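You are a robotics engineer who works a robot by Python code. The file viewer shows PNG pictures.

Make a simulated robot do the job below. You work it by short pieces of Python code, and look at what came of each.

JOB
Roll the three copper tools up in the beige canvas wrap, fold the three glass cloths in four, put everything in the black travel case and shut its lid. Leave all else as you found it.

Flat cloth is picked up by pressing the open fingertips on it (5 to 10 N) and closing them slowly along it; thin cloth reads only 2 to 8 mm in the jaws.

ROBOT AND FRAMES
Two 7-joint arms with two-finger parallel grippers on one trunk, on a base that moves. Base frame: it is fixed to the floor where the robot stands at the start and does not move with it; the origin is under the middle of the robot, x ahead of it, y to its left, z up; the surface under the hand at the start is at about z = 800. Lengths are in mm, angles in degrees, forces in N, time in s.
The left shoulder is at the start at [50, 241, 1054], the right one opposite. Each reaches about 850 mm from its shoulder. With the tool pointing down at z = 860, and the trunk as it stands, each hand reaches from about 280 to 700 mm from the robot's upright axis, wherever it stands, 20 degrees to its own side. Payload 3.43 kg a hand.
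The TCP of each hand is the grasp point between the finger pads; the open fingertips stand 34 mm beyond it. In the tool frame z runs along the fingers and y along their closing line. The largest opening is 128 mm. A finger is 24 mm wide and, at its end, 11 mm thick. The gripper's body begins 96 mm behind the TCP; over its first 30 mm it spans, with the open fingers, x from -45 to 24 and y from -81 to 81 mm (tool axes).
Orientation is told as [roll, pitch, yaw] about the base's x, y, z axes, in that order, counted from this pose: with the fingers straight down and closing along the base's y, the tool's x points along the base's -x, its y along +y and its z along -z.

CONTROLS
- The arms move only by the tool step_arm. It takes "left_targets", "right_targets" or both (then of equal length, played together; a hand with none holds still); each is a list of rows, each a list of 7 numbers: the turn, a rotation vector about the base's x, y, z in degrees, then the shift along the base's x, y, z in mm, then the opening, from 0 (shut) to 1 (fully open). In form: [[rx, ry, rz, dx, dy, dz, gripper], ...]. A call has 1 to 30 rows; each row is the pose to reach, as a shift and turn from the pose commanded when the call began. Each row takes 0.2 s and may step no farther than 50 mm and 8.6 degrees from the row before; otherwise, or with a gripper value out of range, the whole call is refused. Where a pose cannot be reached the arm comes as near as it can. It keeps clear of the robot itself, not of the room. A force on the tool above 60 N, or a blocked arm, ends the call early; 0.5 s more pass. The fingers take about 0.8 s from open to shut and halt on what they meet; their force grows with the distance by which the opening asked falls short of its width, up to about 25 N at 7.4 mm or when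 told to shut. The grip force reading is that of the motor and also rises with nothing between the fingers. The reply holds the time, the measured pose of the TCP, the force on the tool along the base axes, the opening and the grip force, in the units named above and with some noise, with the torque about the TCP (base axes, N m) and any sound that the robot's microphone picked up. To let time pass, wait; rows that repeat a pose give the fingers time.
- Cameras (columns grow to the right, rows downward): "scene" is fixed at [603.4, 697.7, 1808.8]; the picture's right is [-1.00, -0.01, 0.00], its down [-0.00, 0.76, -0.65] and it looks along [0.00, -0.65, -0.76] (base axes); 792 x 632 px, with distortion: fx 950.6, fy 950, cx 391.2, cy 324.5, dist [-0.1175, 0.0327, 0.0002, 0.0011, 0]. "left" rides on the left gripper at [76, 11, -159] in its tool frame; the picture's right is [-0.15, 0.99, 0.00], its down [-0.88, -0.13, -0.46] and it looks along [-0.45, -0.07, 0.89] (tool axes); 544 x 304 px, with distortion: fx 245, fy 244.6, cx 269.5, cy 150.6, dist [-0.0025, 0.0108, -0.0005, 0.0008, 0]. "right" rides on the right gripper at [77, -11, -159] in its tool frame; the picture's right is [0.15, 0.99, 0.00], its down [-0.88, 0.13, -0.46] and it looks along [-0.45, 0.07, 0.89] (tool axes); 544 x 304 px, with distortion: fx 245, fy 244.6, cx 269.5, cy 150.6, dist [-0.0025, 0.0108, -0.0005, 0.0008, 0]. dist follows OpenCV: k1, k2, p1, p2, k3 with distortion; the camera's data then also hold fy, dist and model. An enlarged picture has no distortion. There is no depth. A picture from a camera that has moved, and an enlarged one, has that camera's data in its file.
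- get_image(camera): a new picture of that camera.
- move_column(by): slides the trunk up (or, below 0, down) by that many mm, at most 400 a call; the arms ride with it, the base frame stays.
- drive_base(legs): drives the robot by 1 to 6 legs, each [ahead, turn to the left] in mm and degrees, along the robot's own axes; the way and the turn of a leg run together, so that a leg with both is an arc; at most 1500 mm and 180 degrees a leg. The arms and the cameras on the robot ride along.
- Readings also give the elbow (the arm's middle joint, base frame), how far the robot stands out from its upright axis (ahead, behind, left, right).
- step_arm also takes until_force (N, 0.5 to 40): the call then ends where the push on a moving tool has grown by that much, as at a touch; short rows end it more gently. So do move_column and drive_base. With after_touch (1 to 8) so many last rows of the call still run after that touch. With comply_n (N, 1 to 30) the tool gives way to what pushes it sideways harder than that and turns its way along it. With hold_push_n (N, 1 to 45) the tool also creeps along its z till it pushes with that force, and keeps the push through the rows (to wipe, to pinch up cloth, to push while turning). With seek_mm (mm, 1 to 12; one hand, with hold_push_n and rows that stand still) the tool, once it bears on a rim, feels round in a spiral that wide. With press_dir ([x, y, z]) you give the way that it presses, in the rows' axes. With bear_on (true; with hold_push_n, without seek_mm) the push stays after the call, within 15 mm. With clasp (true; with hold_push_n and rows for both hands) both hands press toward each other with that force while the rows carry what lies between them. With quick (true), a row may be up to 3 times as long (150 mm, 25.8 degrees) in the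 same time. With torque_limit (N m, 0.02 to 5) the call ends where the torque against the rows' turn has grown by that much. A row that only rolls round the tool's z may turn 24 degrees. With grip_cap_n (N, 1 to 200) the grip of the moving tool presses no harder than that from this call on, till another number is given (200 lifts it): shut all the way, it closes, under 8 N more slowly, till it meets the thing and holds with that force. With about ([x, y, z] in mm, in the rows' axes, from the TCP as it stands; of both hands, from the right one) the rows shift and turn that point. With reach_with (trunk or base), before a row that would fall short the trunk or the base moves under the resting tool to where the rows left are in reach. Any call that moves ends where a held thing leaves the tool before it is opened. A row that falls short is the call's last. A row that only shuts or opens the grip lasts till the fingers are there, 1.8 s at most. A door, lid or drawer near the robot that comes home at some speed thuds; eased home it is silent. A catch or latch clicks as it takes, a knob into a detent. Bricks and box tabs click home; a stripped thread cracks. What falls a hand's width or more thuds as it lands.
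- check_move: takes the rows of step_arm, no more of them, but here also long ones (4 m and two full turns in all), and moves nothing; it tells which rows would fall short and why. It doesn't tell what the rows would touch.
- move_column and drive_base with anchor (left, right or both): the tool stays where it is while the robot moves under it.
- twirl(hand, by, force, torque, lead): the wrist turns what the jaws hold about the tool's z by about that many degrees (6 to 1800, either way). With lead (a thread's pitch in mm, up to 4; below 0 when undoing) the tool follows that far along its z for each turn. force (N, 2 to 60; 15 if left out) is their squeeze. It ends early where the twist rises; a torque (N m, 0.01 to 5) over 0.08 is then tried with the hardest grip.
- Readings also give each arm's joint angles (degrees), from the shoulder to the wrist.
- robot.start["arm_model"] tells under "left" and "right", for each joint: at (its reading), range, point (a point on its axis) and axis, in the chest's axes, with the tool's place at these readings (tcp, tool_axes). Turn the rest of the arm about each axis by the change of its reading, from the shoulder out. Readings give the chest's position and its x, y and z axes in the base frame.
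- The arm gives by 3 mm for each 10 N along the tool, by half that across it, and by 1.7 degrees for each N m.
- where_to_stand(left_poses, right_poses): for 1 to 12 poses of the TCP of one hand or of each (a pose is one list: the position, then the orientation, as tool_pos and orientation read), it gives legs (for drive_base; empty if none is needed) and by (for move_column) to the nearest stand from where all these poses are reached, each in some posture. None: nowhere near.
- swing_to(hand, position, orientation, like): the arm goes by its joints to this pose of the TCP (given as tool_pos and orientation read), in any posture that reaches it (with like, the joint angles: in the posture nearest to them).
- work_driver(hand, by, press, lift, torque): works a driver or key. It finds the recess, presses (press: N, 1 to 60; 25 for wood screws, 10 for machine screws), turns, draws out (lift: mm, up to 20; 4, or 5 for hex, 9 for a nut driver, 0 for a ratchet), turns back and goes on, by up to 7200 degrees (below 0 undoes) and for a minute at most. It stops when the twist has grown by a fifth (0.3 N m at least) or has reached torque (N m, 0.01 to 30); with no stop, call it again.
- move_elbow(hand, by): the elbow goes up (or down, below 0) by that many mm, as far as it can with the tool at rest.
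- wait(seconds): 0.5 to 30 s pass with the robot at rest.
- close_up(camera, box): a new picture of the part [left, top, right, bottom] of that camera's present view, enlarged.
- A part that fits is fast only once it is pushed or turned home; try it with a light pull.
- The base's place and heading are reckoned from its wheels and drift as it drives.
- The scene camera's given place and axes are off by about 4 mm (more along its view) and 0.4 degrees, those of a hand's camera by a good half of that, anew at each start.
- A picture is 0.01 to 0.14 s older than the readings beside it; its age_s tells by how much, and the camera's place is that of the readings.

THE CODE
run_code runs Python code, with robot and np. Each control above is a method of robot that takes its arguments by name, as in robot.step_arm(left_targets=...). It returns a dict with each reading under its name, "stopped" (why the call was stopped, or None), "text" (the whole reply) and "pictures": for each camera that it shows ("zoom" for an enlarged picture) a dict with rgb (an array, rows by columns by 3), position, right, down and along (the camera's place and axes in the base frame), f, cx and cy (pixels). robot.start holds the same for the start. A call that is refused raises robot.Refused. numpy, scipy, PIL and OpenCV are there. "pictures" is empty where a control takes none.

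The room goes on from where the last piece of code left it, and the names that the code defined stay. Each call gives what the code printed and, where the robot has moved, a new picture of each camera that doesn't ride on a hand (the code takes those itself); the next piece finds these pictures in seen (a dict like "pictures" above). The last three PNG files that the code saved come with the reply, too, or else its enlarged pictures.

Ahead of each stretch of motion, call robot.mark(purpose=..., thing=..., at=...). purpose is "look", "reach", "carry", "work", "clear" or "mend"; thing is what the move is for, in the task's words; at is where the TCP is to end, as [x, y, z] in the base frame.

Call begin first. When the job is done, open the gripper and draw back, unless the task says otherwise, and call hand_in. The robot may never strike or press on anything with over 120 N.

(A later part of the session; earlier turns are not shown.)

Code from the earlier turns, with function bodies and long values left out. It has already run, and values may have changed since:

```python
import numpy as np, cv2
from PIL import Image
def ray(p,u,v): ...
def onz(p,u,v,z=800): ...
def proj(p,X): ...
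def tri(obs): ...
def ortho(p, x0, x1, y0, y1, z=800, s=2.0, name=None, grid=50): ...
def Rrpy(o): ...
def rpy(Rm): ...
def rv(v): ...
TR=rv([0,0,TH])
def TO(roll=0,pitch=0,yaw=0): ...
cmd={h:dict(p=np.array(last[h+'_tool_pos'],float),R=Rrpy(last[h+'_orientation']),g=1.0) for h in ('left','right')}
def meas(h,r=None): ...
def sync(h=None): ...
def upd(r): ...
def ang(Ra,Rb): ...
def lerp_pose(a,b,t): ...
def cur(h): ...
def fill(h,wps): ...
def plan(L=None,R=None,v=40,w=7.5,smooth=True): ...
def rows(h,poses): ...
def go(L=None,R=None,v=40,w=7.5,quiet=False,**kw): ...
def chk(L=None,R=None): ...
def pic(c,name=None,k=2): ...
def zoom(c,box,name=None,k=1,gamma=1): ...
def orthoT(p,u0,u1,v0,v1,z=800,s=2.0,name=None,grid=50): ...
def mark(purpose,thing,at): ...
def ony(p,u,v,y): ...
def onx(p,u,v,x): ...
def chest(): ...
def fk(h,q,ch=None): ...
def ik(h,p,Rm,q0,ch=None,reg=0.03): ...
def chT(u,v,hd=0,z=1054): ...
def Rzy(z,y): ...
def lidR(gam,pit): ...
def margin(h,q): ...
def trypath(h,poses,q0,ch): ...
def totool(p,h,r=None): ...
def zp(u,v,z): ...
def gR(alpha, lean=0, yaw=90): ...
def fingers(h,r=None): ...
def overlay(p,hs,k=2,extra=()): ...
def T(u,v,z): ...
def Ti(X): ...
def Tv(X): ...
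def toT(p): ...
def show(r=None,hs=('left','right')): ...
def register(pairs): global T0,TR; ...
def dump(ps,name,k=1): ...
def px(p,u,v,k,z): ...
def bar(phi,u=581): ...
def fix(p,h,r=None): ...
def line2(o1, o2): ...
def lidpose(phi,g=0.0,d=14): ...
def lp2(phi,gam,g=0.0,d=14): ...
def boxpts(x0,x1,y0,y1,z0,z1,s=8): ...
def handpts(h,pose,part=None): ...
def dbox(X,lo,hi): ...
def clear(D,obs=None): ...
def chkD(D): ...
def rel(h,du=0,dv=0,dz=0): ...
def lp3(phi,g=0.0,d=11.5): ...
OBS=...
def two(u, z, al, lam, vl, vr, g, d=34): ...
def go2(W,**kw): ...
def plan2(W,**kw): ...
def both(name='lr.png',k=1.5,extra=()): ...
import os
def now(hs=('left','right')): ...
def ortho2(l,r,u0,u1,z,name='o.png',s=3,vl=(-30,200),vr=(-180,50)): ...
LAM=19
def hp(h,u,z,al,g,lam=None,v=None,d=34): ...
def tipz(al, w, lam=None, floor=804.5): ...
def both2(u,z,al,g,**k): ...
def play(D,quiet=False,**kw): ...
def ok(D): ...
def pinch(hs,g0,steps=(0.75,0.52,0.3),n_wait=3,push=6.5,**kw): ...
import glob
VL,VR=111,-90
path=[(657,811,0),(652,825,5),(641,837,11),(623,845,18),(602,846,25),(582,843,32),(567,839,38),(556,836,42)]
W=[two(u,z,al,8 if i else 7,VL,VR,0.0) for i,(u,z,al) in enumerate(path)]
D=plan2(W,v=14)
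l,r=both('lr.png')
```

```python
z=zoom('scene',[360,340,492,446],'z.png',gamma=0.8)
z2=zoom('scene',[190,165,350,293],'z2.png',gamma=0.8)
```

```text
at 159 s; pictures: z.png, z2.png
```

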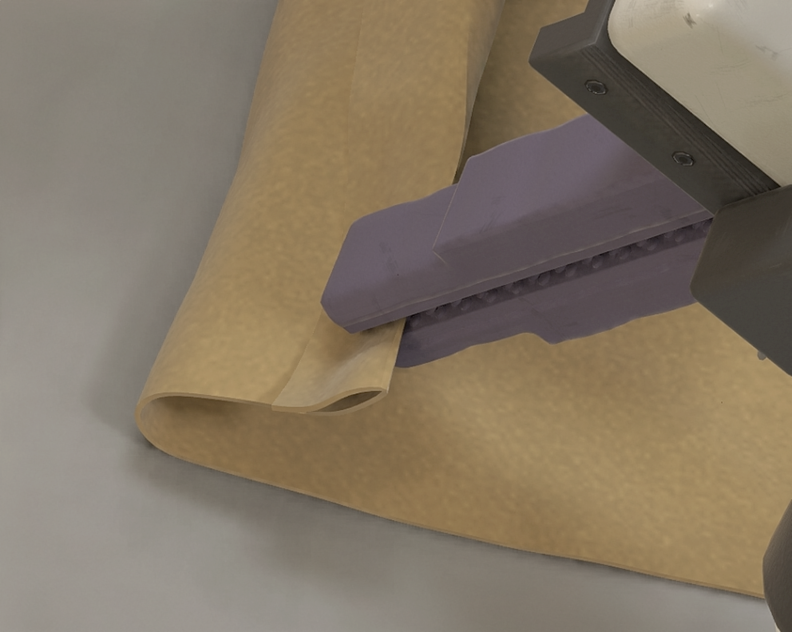

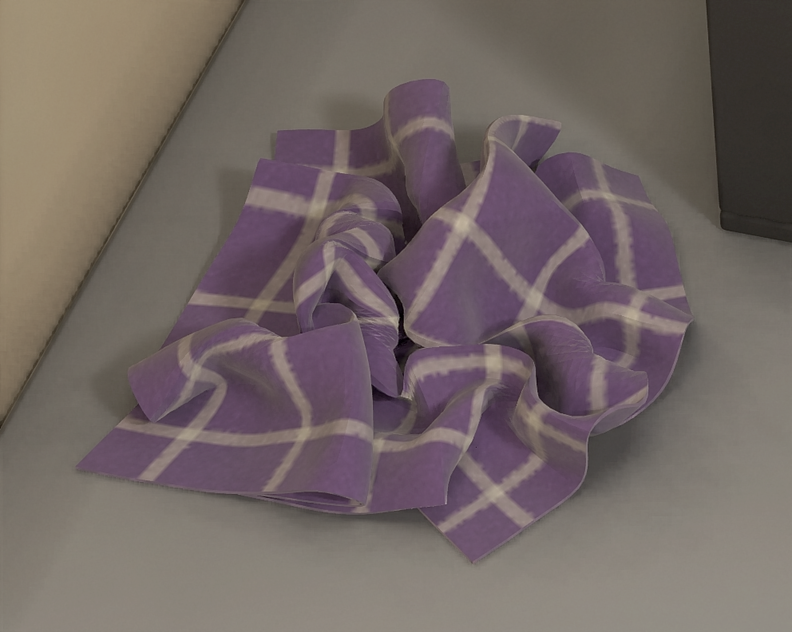

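```python
W=[two(550,824,44,8,VL,VR,0.0),two(547,820,45,8,VL,VR,0.0)]
D=plan2(W,v=12); clear(D); print(ok(D))
mark('work','beige canvas wrap: lay the flap over the copper tools',W[-1][0][0])
play(D)
W=[two(547,821,45,8,VL,VR,0.14)]*3
W2=[two(527,839,45,8,VL,VR,0.16),two(480,870,28,8,VL,VR,0.25),two(432,868,8,7,VL,VR,0.33)]
mark('clear','beige canvas wrap',W2[-1][0][0])
D=plan2(W+W2,v=[30,30,30,14,35,35]); clear(D); print(ok(D))
play(D,grip_cap_n=200)
l,r=both('lr.png')
z=zoom('scene',[340,240,600,448],'z.png',gamma=0.8)
```

```text
3 rows {'hands': (44.3, 2), 'lf-table': (11.0, 2), 'rf-table': (11.0, 2), 'rb-case': (57.4, 2)}
True
t 160.7 stopped: None
  left T [523.  116.5 843.8] z [ 70. -13. -70.] y [-71.   1. -71.] F [2.6 0.2 1.4] w 2.9 gf 4.1 q [120, 19, -127, 136, -136, 68, 39] elb [ 405.  382. 1192.]
  right T [524.3 -95.8 844.5] z [ 69.  13. -71.] y [71.  0. 70.] F [-1.3  4.3  0.6] w 2.9 gf 5.8 q [83, 54, -94, 142, -144, 79, 0] elb [ 332. -426. 1028.]
11 rows {'hands': (37.4, 10), 'lf-table': (5.7, 0), 'rf-table': (5.7, 0), 'rb-case': (57.6, 0)}
right hand would fall short: row 4, 5, 6, 7 (row 4: joint 4 at its end (1 is at the shoulder); short by 5.0 mm and 0.0 degrees; another posture of the arm reaches the last pose; with reach_with the robot looks for a place from which the rows are in reach)
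False
t 162.1 stopped: None
  left T [513.  116.5 853.2] z [ 70. -14. -70.] y [-71.   1. -71.] F [ 3.4 -0.8 -0.8] w 17.9 gf 0.1 q [122, 19, -126, 138, -134, 68, 40] elb [ 400.  380. 1202.]
  right T [517.5 -95.6 850.6] z [ 70.  13. -71.] y [71. -0. 70.] F [-1.2  3.3 -1.1] w 18.1 gf 0.1 q [84, 54, -93, 144, -144, 80, 1] elb [ 331. -427. 1030.]
   > right hand out of reach, approached as far as the arm can: row 4 (row 4: joint 4 at its end (1 is at the shoulder); short by 5.0 mm and 0.0 degrees)
at 162 s; pictures: scene, lr.png, z.png
```

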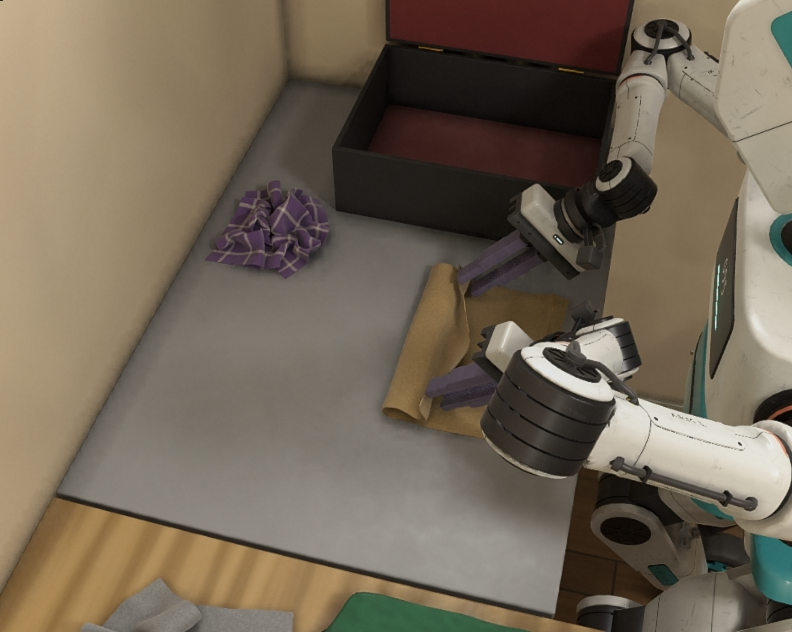

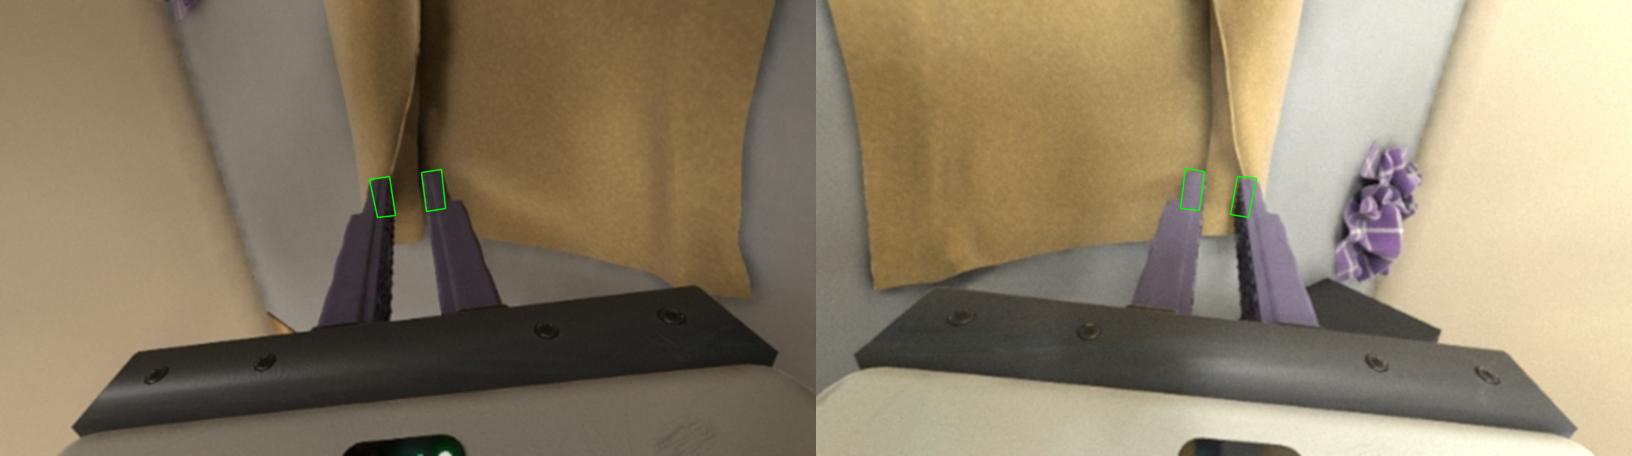

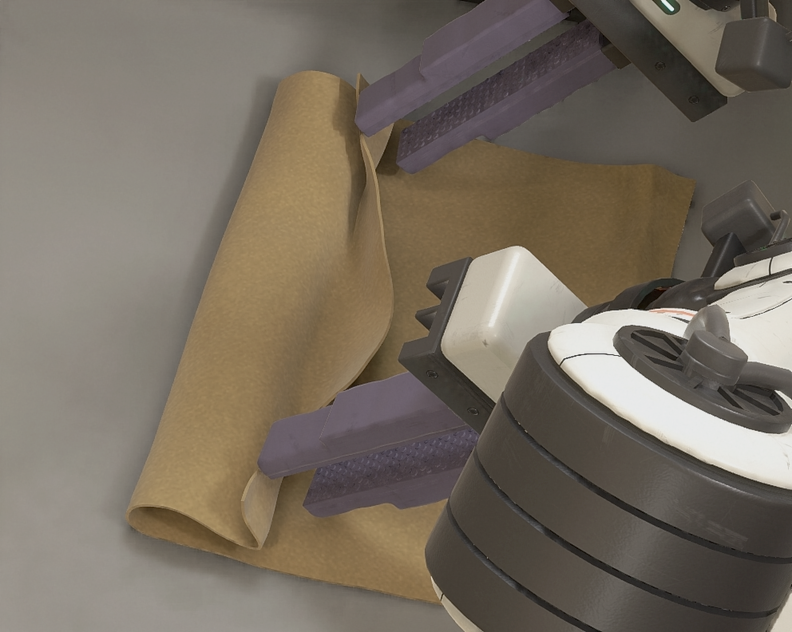

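```python
def tryW(W,**k):
    D=plan2(W,**k); return D,ok(D)
for W in ([two(528,842,38,8,VL,VR,0.16),two(490,866,20,8,VL,VR,0.25),two(428,858,0,7,VL,VR,0.33)],
          [two(529,842,36,8,VL,VR,0.16),two(495,866,16,8,VL,VR,0.25),two(428,858,0,7,VL,VR,0.33)],):
    D,o=tryW(W,v=[14,35,35],w=7)
    if o: break
clear(D); print(o)
if o:
    mark('reach','beige canvas wrap: near edge',W[-1][0][0])
    play(D)
    l,r=both('lr.png')
    z=zoom('scene',[340,240,600,448],'z.png',gamma=0.8)
    ortho2(l,r,350,640,803,'o.png',s=2.5)
```

```text
8 rows {'hands': (37.4, 7), 'lf-table': (16.7, 0), 'rf-table': (15.4, 0)}
True
t 164.2 stopped: None
  left T [427.8 114.8 892.1] z [ -0. -12. -99.] y [-100.   -0.    0.] F [ 0.1 -1.2 -0.1] w 41.9 gf 0.0 q [126, 28, -113, 121, -63, 65, -8] elb [ 374.  426. 1212.]
  right T [428.3 -94.1 892.7] z [ -1.  13. -99.] y [100.   0.  -1.] F [ 0.8  1.2 -0.6] w 42.1 gf 0.0 q [96, 49, -81, 127, -77, 92, -12] elb [ 351. -409. 1078.]
at 164 s; pictures: scene, o1.png, o2.png, o.png
```

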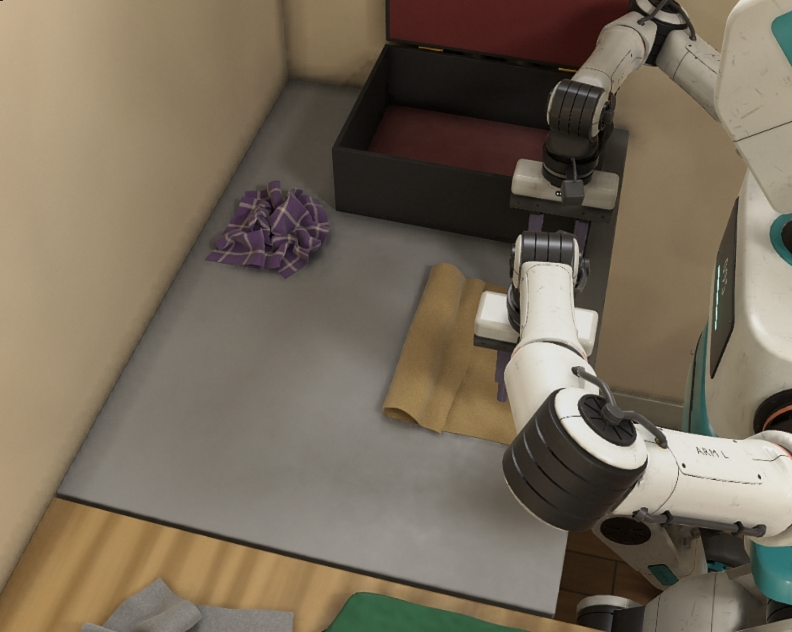

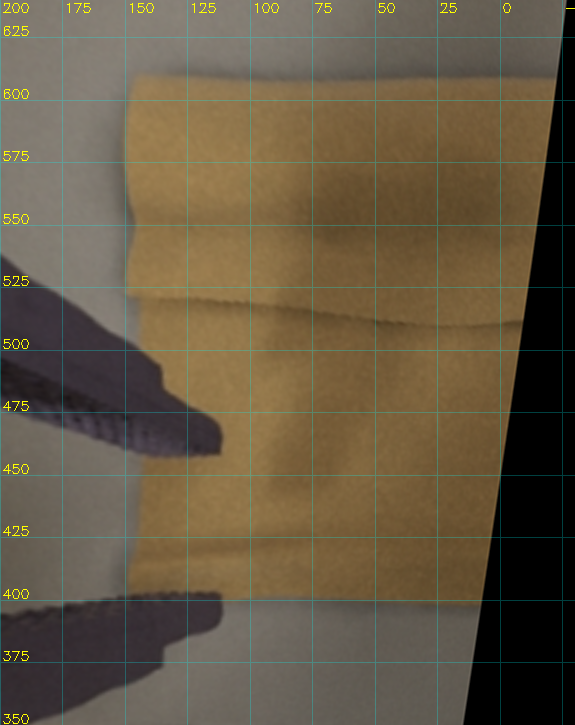

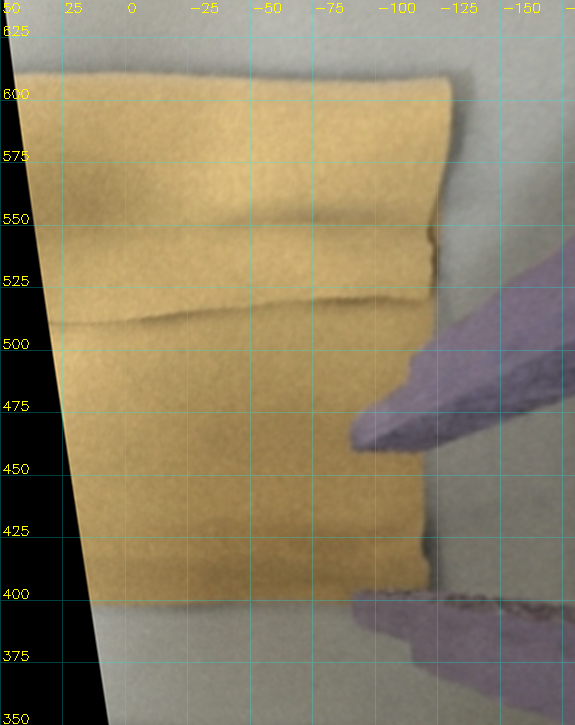

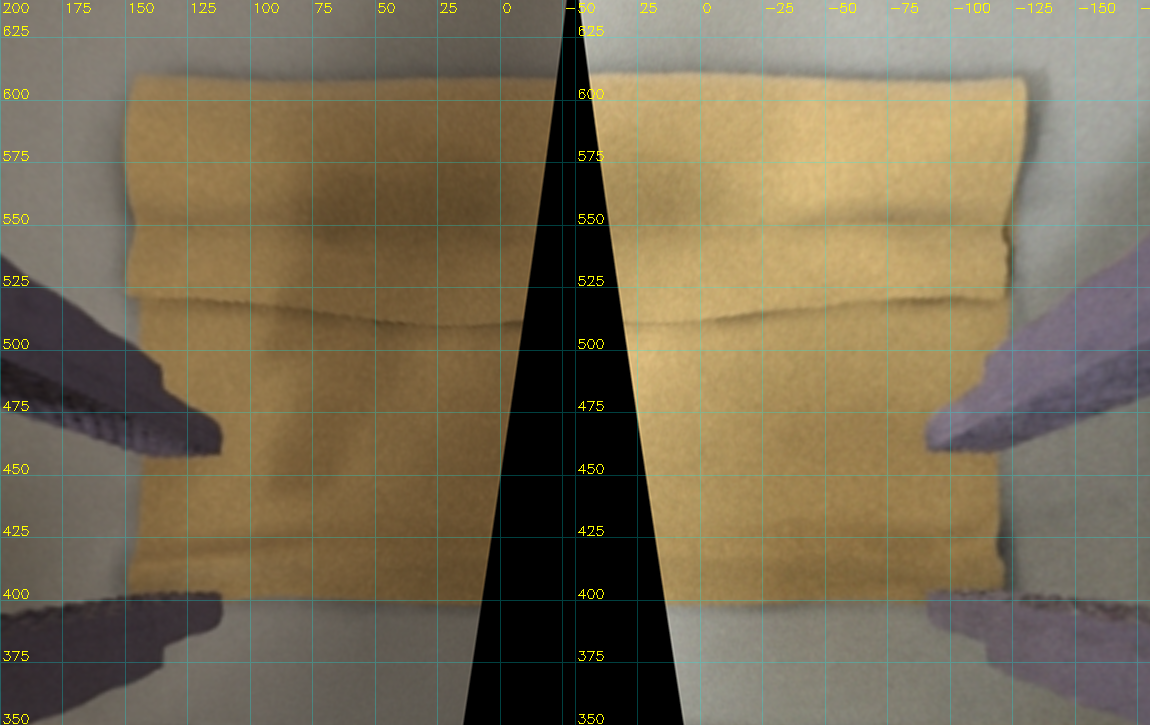

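```python
W=[two(425,804,0,7,VL,VR,0.33)]
D,o=tryW(W,v=22); clear(D)
if o:
    mark('reach','beige canvas wrap: near edge',W[-1][0][0])
    play(D)
    pinch(('left','right'),0.33)
    l,r=both('lr.png')
    ortho2(l,r,350,640,803,'/tmp/o.png',s=2.5)
    dump([np.array(Image.open('/tmp/o.png'))],'o.png'); both('lr.png')
```

```text
3 rows {'hands': (37.4, 0), 'lf-table': (2.5, 2), 'rf-table': (2.5, 2)}
t 165.4 stopped: None
  left T [424.9 115.4 838.1] z [ -0. -12. -99.] y [-100.   -0.    0.] F [ 0.6  0.2 -1.3] w 41.9 gf 0.1 q [121, 27, -118, 124, -72, 58, -3] elb [ 391.  418. 1191.]
  right T [425.5 -94.2 838.2] z [ -0.  12. -99.] y [100.   0.  -0.] F [ 0.3  1.7 -0.1] w 42.1 gf 0.1 q [89, 50, -85, 130, -86, 87, -11] elb [ 348. -413. 1052.]
t 173.4 stopped: None
  left T [424.9 114.1 836.7] z [  0. -12. -99.] y [-100.   -0.    0.] F [ 2.7 -1.3  6.4] w 3.6 gf 7.9 q [120, 26, -117, 123, -72, 58, -3] elb [ 392.  417. 1190.]
  right T [425.6 -93.  836.8] z [ -0.  13. -99.] y [100.   0.   0.] F [0.8 3.8 4.8] w 3.6 gf 7.9 q [89, 50, -85, 130, -87, 87, -11] elb [ 349. -413. 1050.]
at 173 s; pictures: scene, o.png, o.png, lr.png
```

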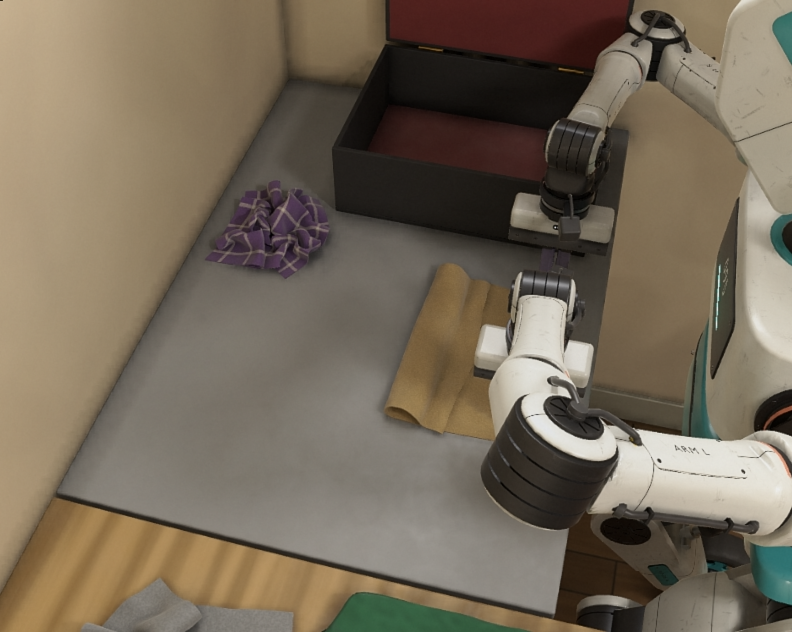

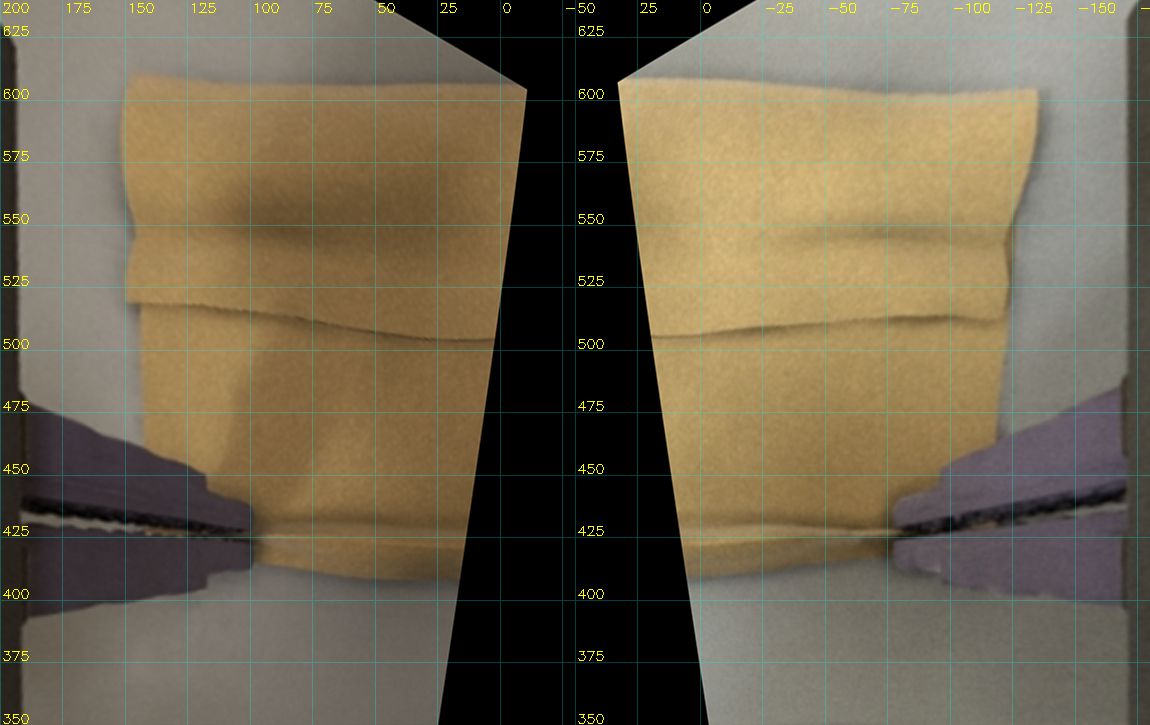

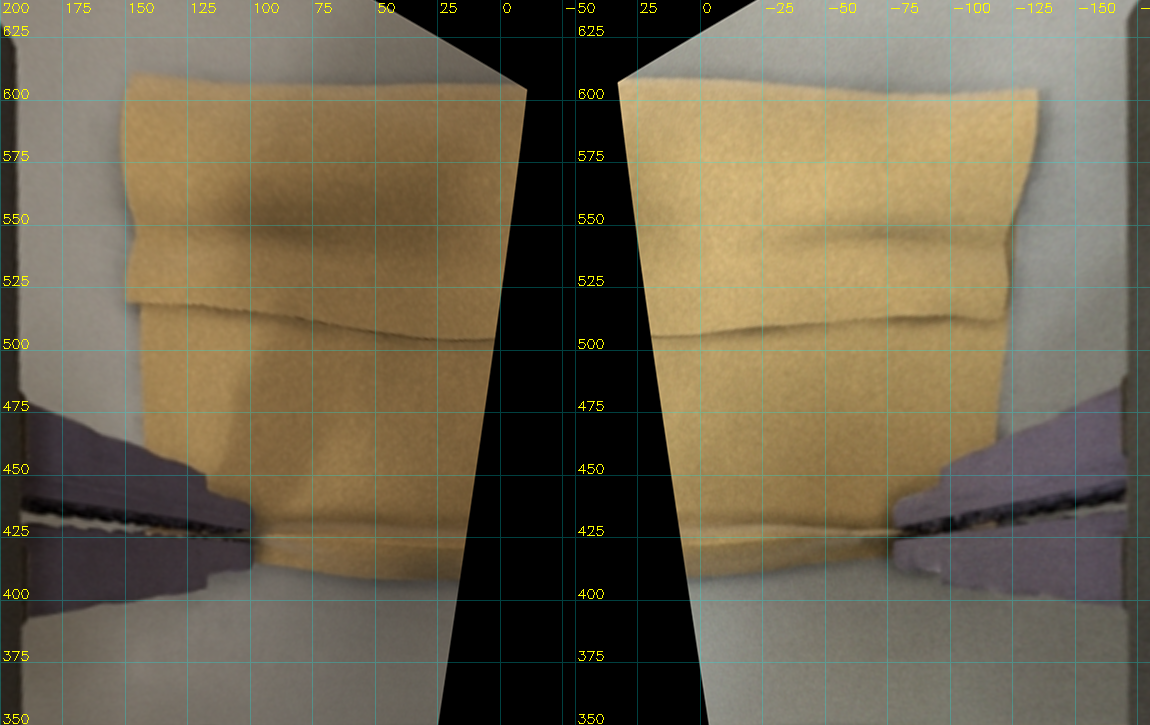

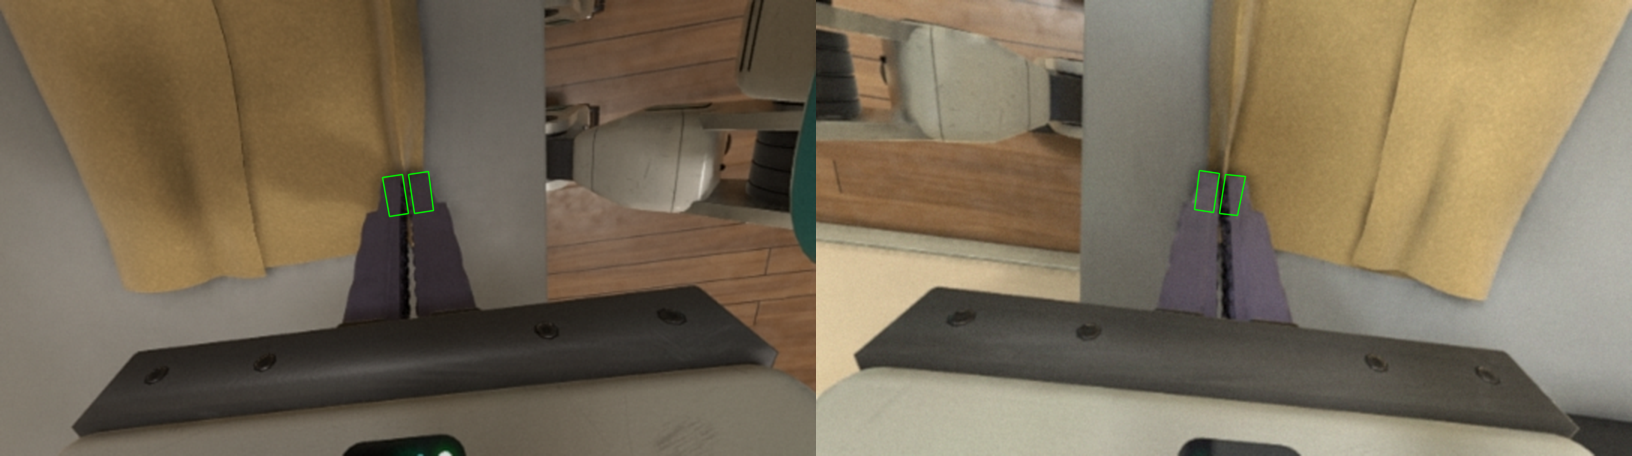

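```python
W=[two(428,815,0,7,VL,VR,0),two(447,840,0,7,VL,VR,0),two(480,856,-2,7,VL,VR,0),two(520,860,-5,7,VL,VR,0),two(555,856,-8,7,VL,VR,0),two(580,850,-11,7,VL,VR,0)]
D,o=tryW(W,v=22); clear(D)
if o:
    mark('work','beige canvas wrap: wind it round the copper tools',W[-1][0][0])
    play(D)
    l,r=both('lr.png')
    z=zoom('scene',[340,260,540,460],'z.png',gamma=0.8)
```

```text
11 rows {'hands': (37.4, 0), 'lf-table': (13.5, 0), 'rf-table': (13.5, 0)}
t 176.1 stopped: None
  left T [586.6 116.3 884.1] z [-19. -12. -97.] y [-98.  -0.  19.] F [ 0.9 -0.8 -1.2] w 3.1 gf 7.3 q [109, 16, -111, 71, -55, 84, -40] elb [ 430.  364. 1147.]
  right T [585.2 -95.  884.1] z [-20.  12. -97.] y [ 98.   1. -20.] F [0.6 1.3 0. ] w 2.9 gf 6.1 q [92, 30, -82, 77, -77, 101, -40] elb [ 414. -325. 1067.]
at 176 s; pictures: scene, lr.png, z.png
```

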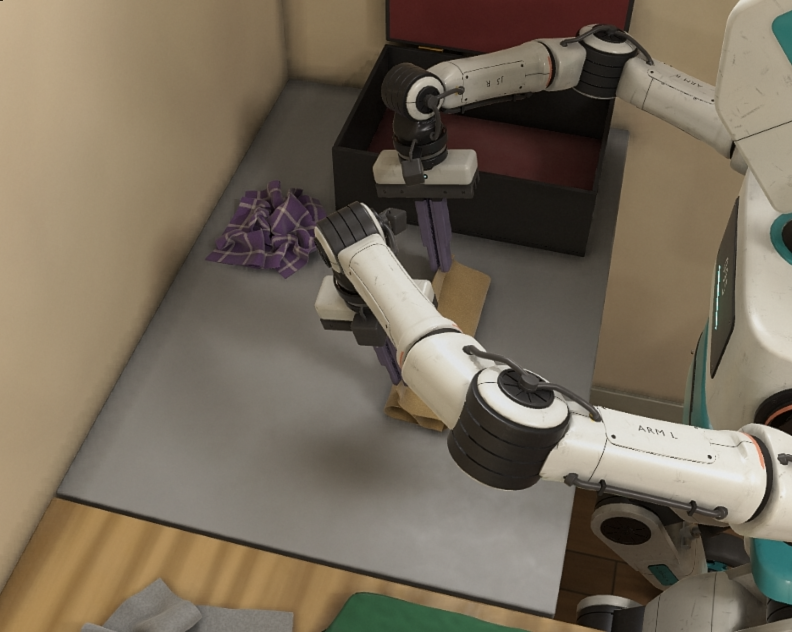

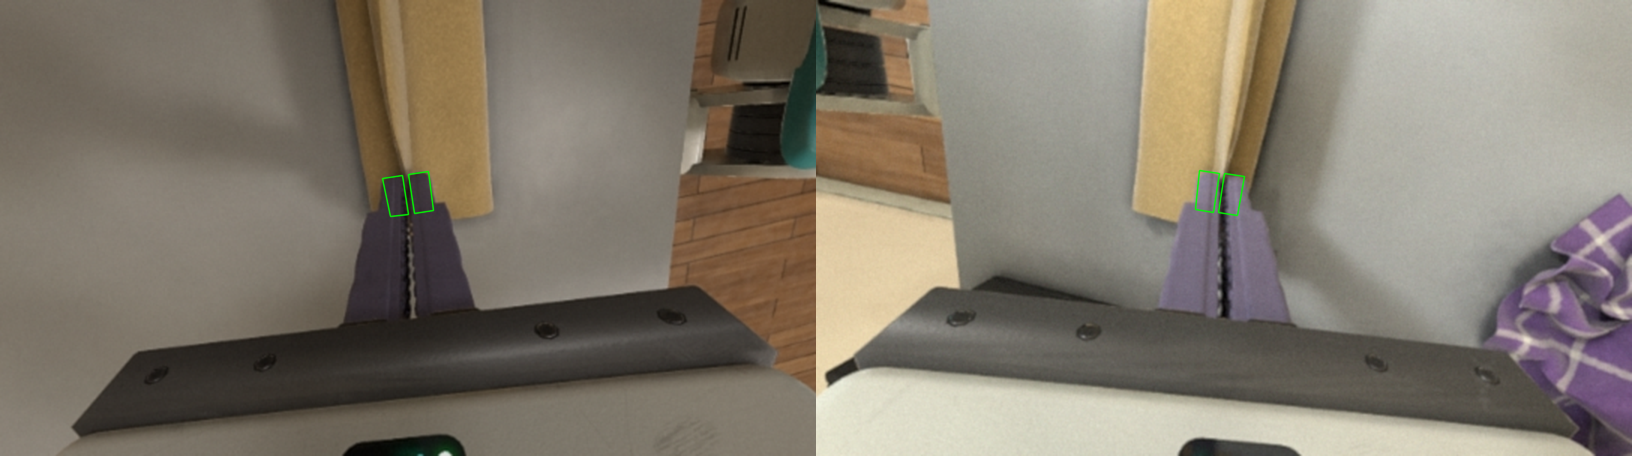

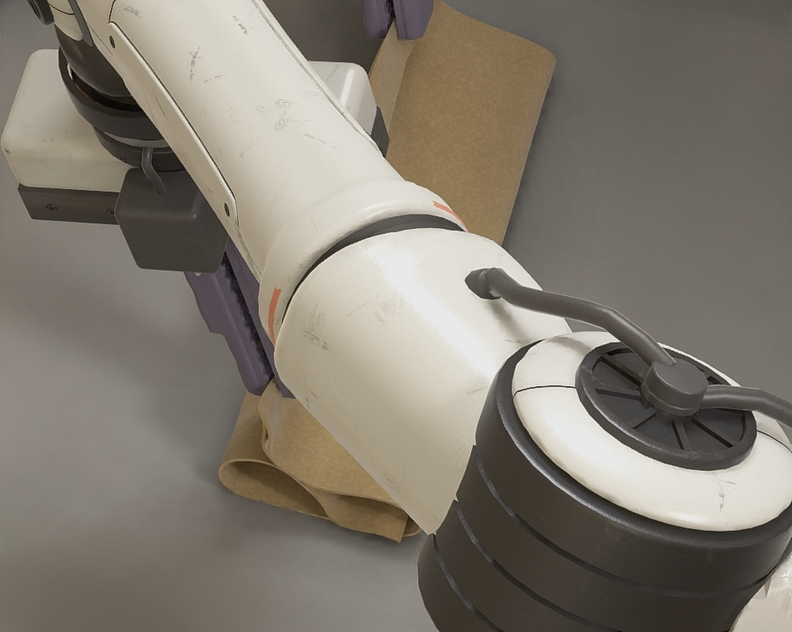

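```python
W=[two(598,845,-13,7,VL,VR,0),two(618,838,-15,7,VL,VR,0)]
D,o=tryW(W,v=14); clear(D)
if o:
    mark('work','beige canvas wrap: wind it round the copper tools',W[-1][0][0])
    play(D)
    l,r=both('/tmp/lr.png')
    ortho2(l,r,470,680,818,'/tmp/o.png',s=2.5)
    dump([np.array(Image.open('/tmp/o.png'))],'o.png'); both('lr.png')
    z=zoom('scene',[360,360,480,456],'z.png',gamma=0.8)
```

```text
4 rows {'hands': (37.4, 0), 'lf-table': (33.7, 3), 'rf-table': (33.7, 3)}
t 177.4 stopped: None
  left T [626.6 116.2 872.1] z [-26. -12. -96.] y [-96.  -0.  26.] F [ 1.1 -0.6 -0.9] w 3.1 gf 6.6 q [103, 8, -110, 50, -53, 92, -50] elb [ 444.  318. 1118.]
  right T [626.5 -94.9 872. ] z [-26.  12. -96.] y [ 96.   0. -26.] F [-0.2  3.   0.5] w 2.9 gf 5.9 q [92, 21, -84, 56, -78, 105, -51] elb [ 433. -279. 1065.]
at 177 s; pictures: scene, o.png, lr.png, z.png
```

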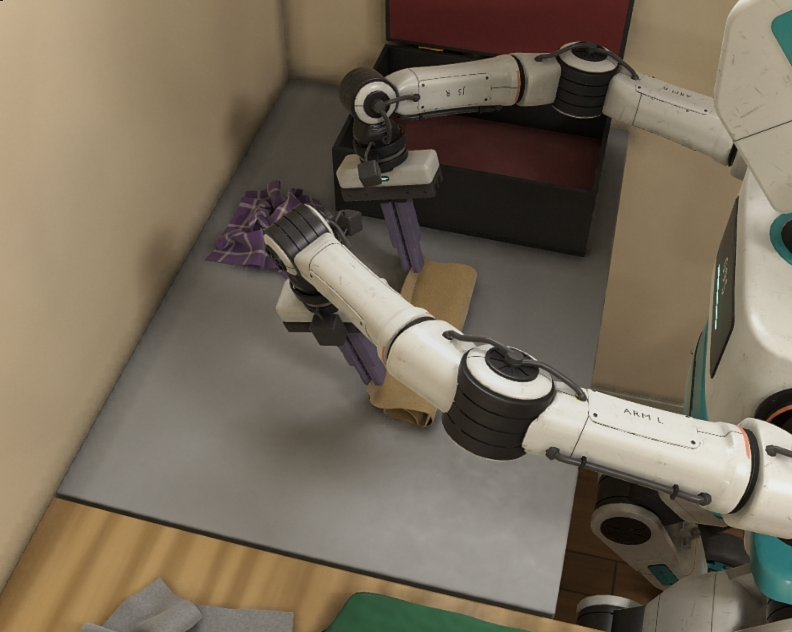

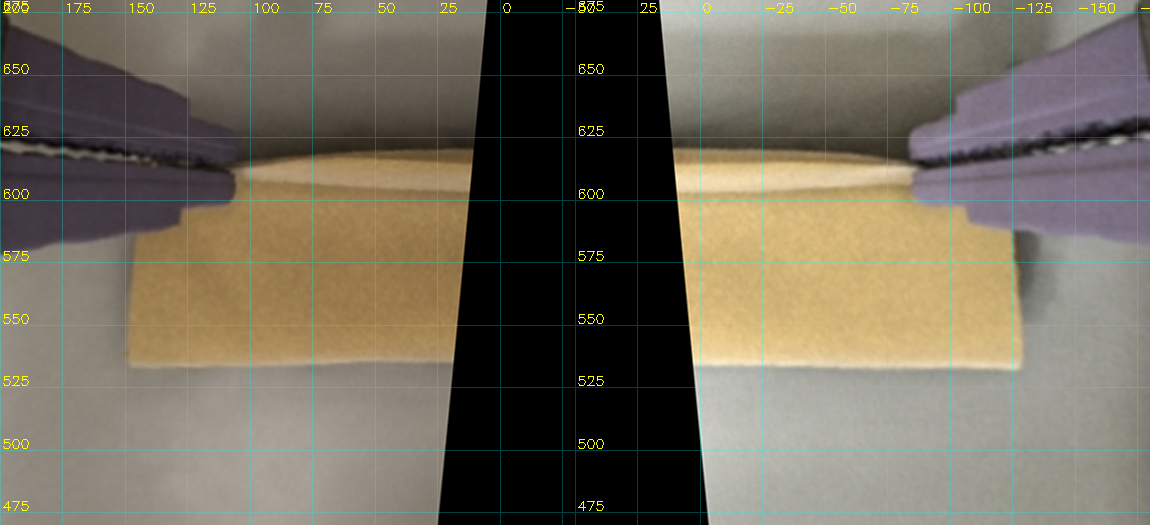

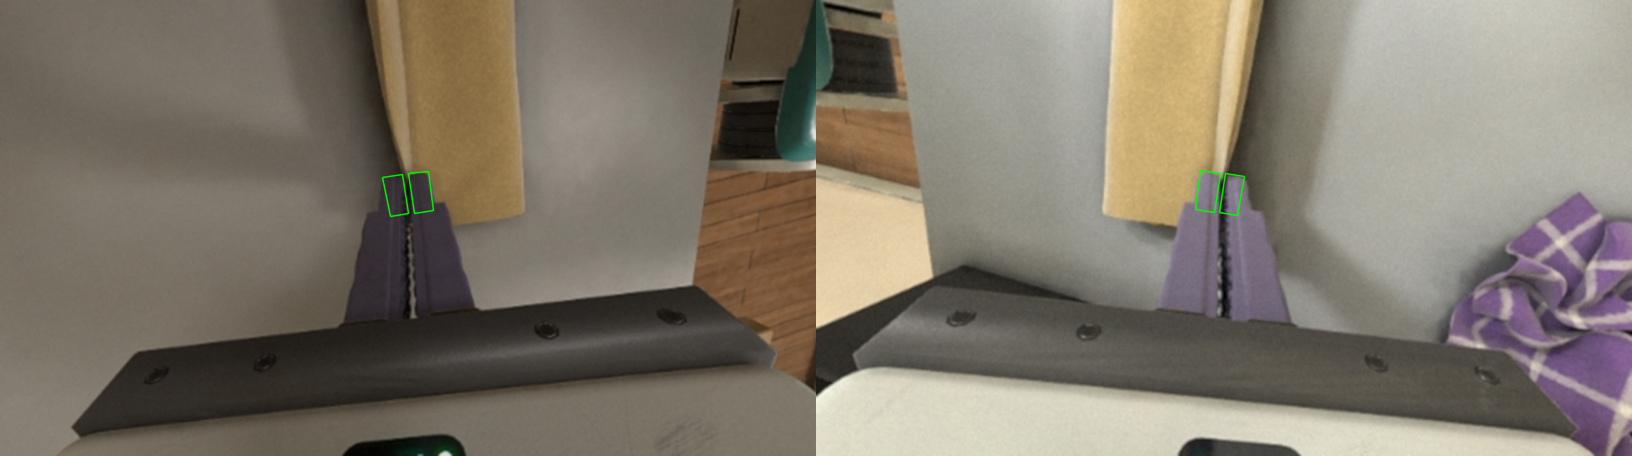

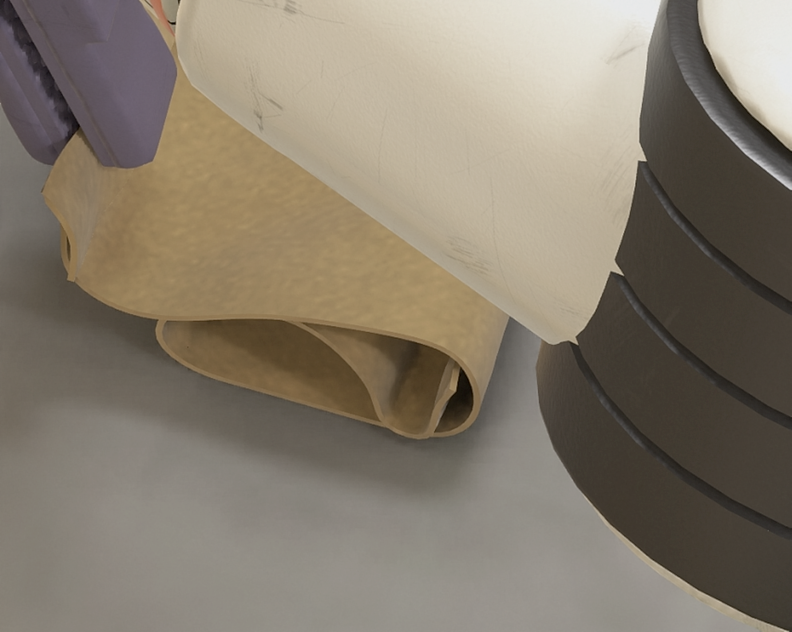

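```python
W=[two(632,829,-15,7,VL,VR,0),two(641,815,-15,7,VL,VR,0)]
D,o=tryW(W,v=10); clear(D)
if o:
    mark('work','beige canvas wrap: wind it round the copper tools',W[-1][0][0])
    play(D)
    l,r=both('/tmp/lr.png')
    ortho2(l,r,490,700,816,'/tmp/o.png',s=2.5)
    dump([np.array(Image.open('/tmp/o.png'))],'o.png'); both('lr.png')
    z=zoom('scene',[340,360,460,456],'z.png',gamma=0.8)
```

```text
4 rows {'hands': (37.4, 0), 'lf-table': (10.7, 3), 'rf-table': (10.7, 3)}
t 178.7 stopped: None
  left T [649.5 116.1 848.2] z [-26. -12. -96.] y [-97.  -0.  26.] F [ 0.3  0.3 -0.4] w 3.1 gf 6.3 q [99, 2, -111, 37, -55, 94, -57] elb [ 449.  289. 1094.]
  right T [649.1 -95.1 848.7] z [-26.  12. -96.] y [ 97.   0. -26.] F [1.  1.7 0.3] w 2.9 gf 5.5 q [90, 16, -85, 46, -80, 103, -58] elb [ 440. -253. 1057.]
at 179 s; pictures: scene, o.png, lr.png, z.png
```

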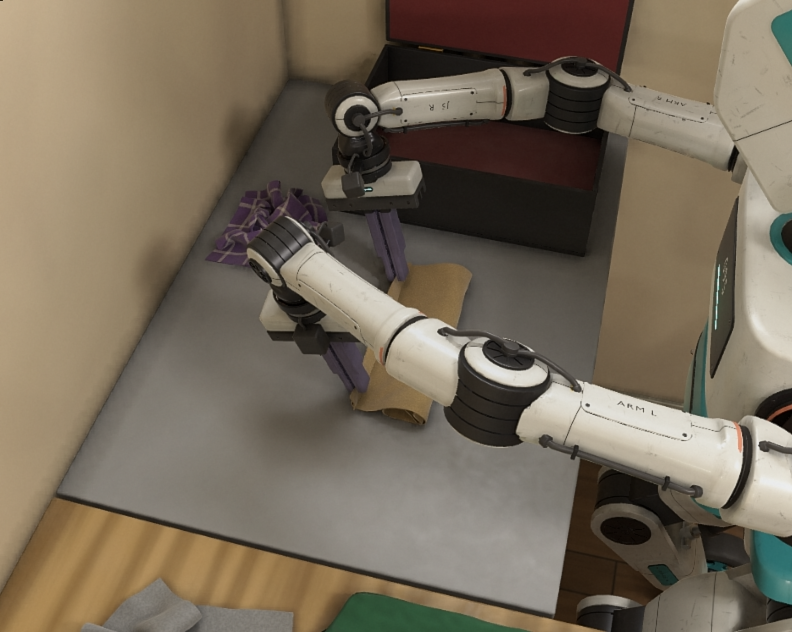

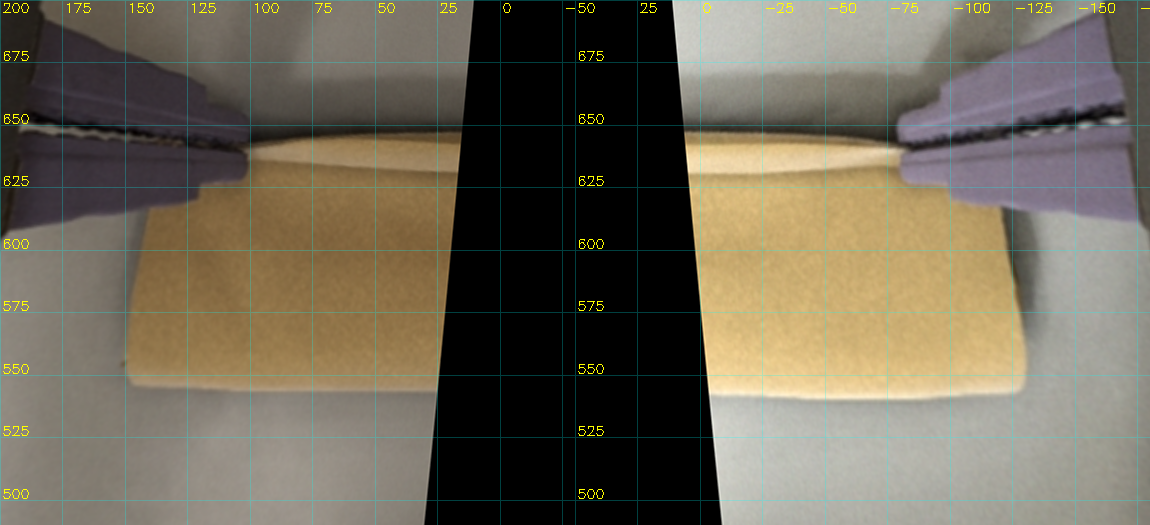

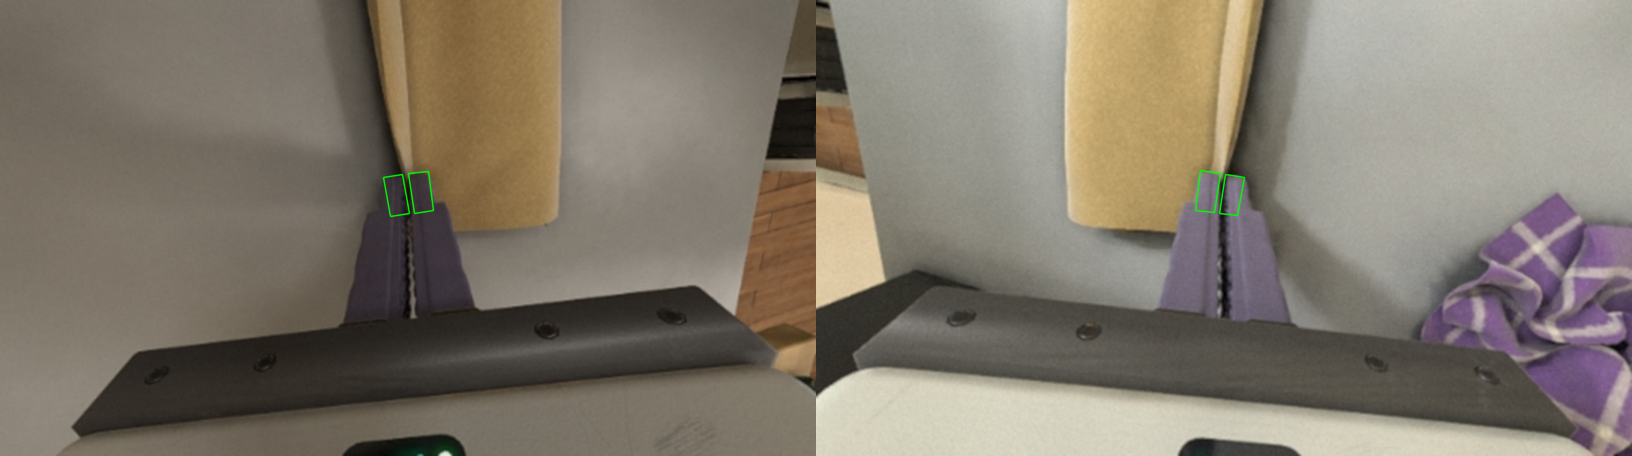

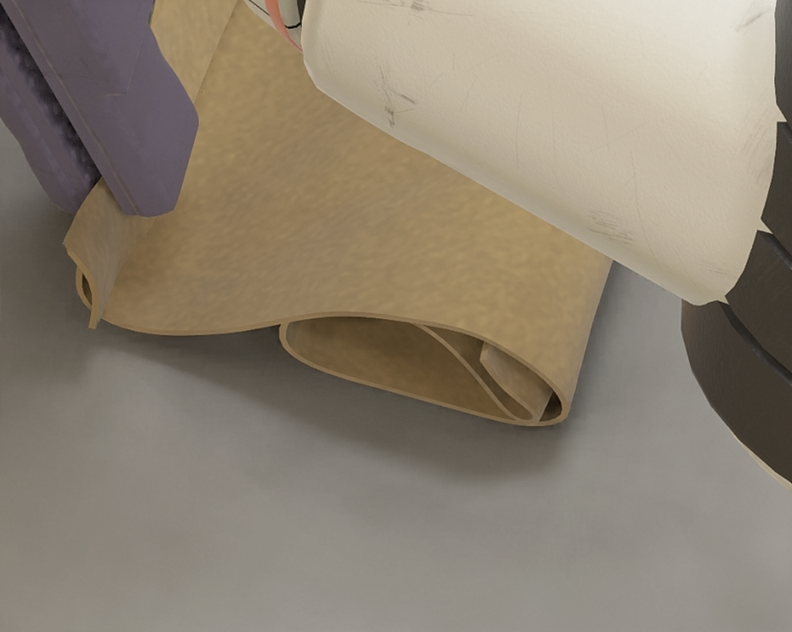

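```python
o1=two(641,815,-15,7,VL,VR,0.15); o2=two(636,850,-10,7,VL,VR,0.25)
def lookR(az,dip=0):
    # fingers level (dipped by dip), toward azimuth az (deg from +U toward +V), camera on top
    z=Rotation.from_euler('z',az,degrees=True).apply([np.cos(np.radians(dip)),0,-np.sin(np.radians(dip))])
    x=np.array([0,0,1.])-z*z[2]; x/=np.linalg.norm(x)
    return TR@np.column_stack([x,np.cross(z,x),z])
from scipy.spatial.transform import Rotation
Lw=[o1[0]]*3+[o2[0],(T(590,220,990),gR(0,-22,90),0.3),(T(430,520,1200),lookR(100,8),0.3)]
Rw=[o1[1]]*3+[o2[1],hp('right',598,866,-3,0.5,3,-50),hp('right',577,862,0,0.63,0,5)]
D=plan(Lw,Rw,v=[30,30,30,20,45,48],w=8); clear(D); o=ok(D); print(o)
if o:
    mark('clear','beige canvas wrap',Rw[-1][0])
    play({h:D[h][:5] for h in D},quiet=True) if False else None
    play(D)
    l=fix(pic('left','l.png',2.5),'left'); r=fix(pic('right','r.png',2),'right')
    z=zoom('scene',[320,250,560,442],'z.png',gamma=0.8)
```

```text
31 rows {'hands': (19.3, 8), 'lf-table': (8.3, 2), 'rf-table': (8.3, 2)}
left hand would fall short: row 16, 17, 18, 19, 20, 21, 22, 23, 24, 25, 26, 27, 28, 29, 30 (row 16: joint 3, 6 at its end (1 is at the shoulder); short by 31.0 mm and 14.0 degrees; another posture of the arm reaches the last pose; with reach_with the robot looks for a place from which the rows are in reach)
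False
at 179 s; pictures: scene
```

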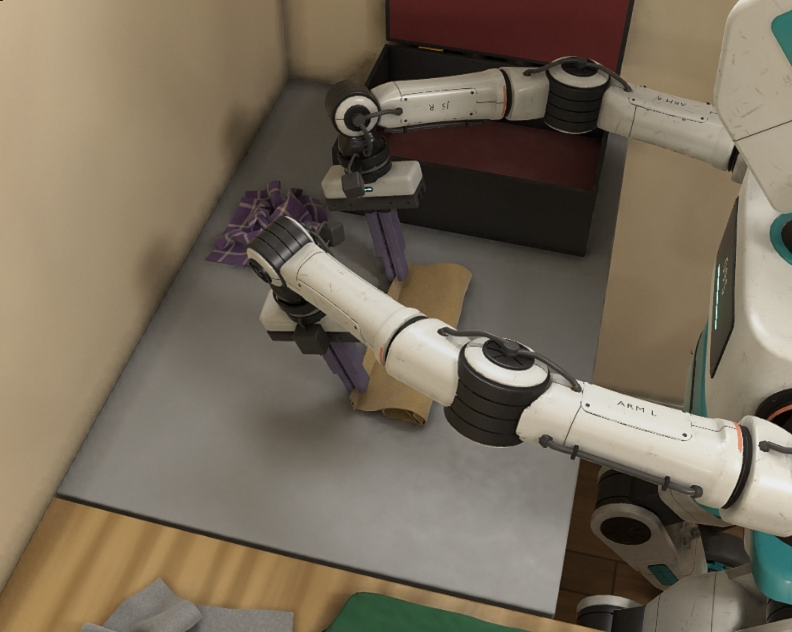

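```python
def lookB(az,dip):
    return TR@rv([0,0,az-90])@TR.T@gR(0,-(90-dip),90)
best=None
for P,az,dip in [((380,620,1230),110,38),((400,640,1180),105,38),((430,600,1180),100,40)]:
    Lw=[o1[0]]*3+[o2[0],(T(590,250,960),gR(0,-14,90),0.3),(T(*P),lookB(az,dip),0.3)]
    Rw=[o1[1]]*3+[o2[1],hp('right',598,866,-3,0.5,5,-60),hp('right',577,862,0,0.63,0,5)]
    D=plan(Lw,Rw,v=[30,30,30,20,45,48],w=8); clear(D); o=ok(D); print(P,o)
    if o: break
```

```text
20 rows {'hands': (37.4, 0), 'lf-table': (8.3, 2), 'rf-table': (8.3, 2)}
left hand would fall short: row 16, 17, 18, 19, 20 (row 16: joint 3, 6 at its end (1 is at the shoulder); short by 17.0 mm and 1.0 degrees; another posture of the arm reaches the last pose; with reach_with the robot looks for a place from which the rows are in reach)
(380, 620, 1230) False
20 rows {'hands': (37.4, 0), 'lf-table': (8.3, 2), 'rf-table': (8.3, 2)}
left hand would fall short: row 17, 18, 19, 20 (row 17: joint 3, 6 at its end (1 is at the shoulder); short by 33.0 mm and 3.0 degrees; another posture of the arm reaches the last pose; with reach_with the robot looks for a place from which the rows are in reach)
(400, 640, 1180) False
19 rows {'hands': (37.4, 0), 'lf-table': (8.3, 2), 'rf-table': (8.3, 2)}
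left hand would fall short: row 17, 18, 19 (row 17: joint 3, 6 at its end (1 is at the shoulder); short by 23.0 mm and 2.0 degrees; another posture of the arm reaches the last pose; with reach_with the robot looks for a place from which the rows are in reach)
(430, 600, 1180) False
at 179 s; pictures: scene
```

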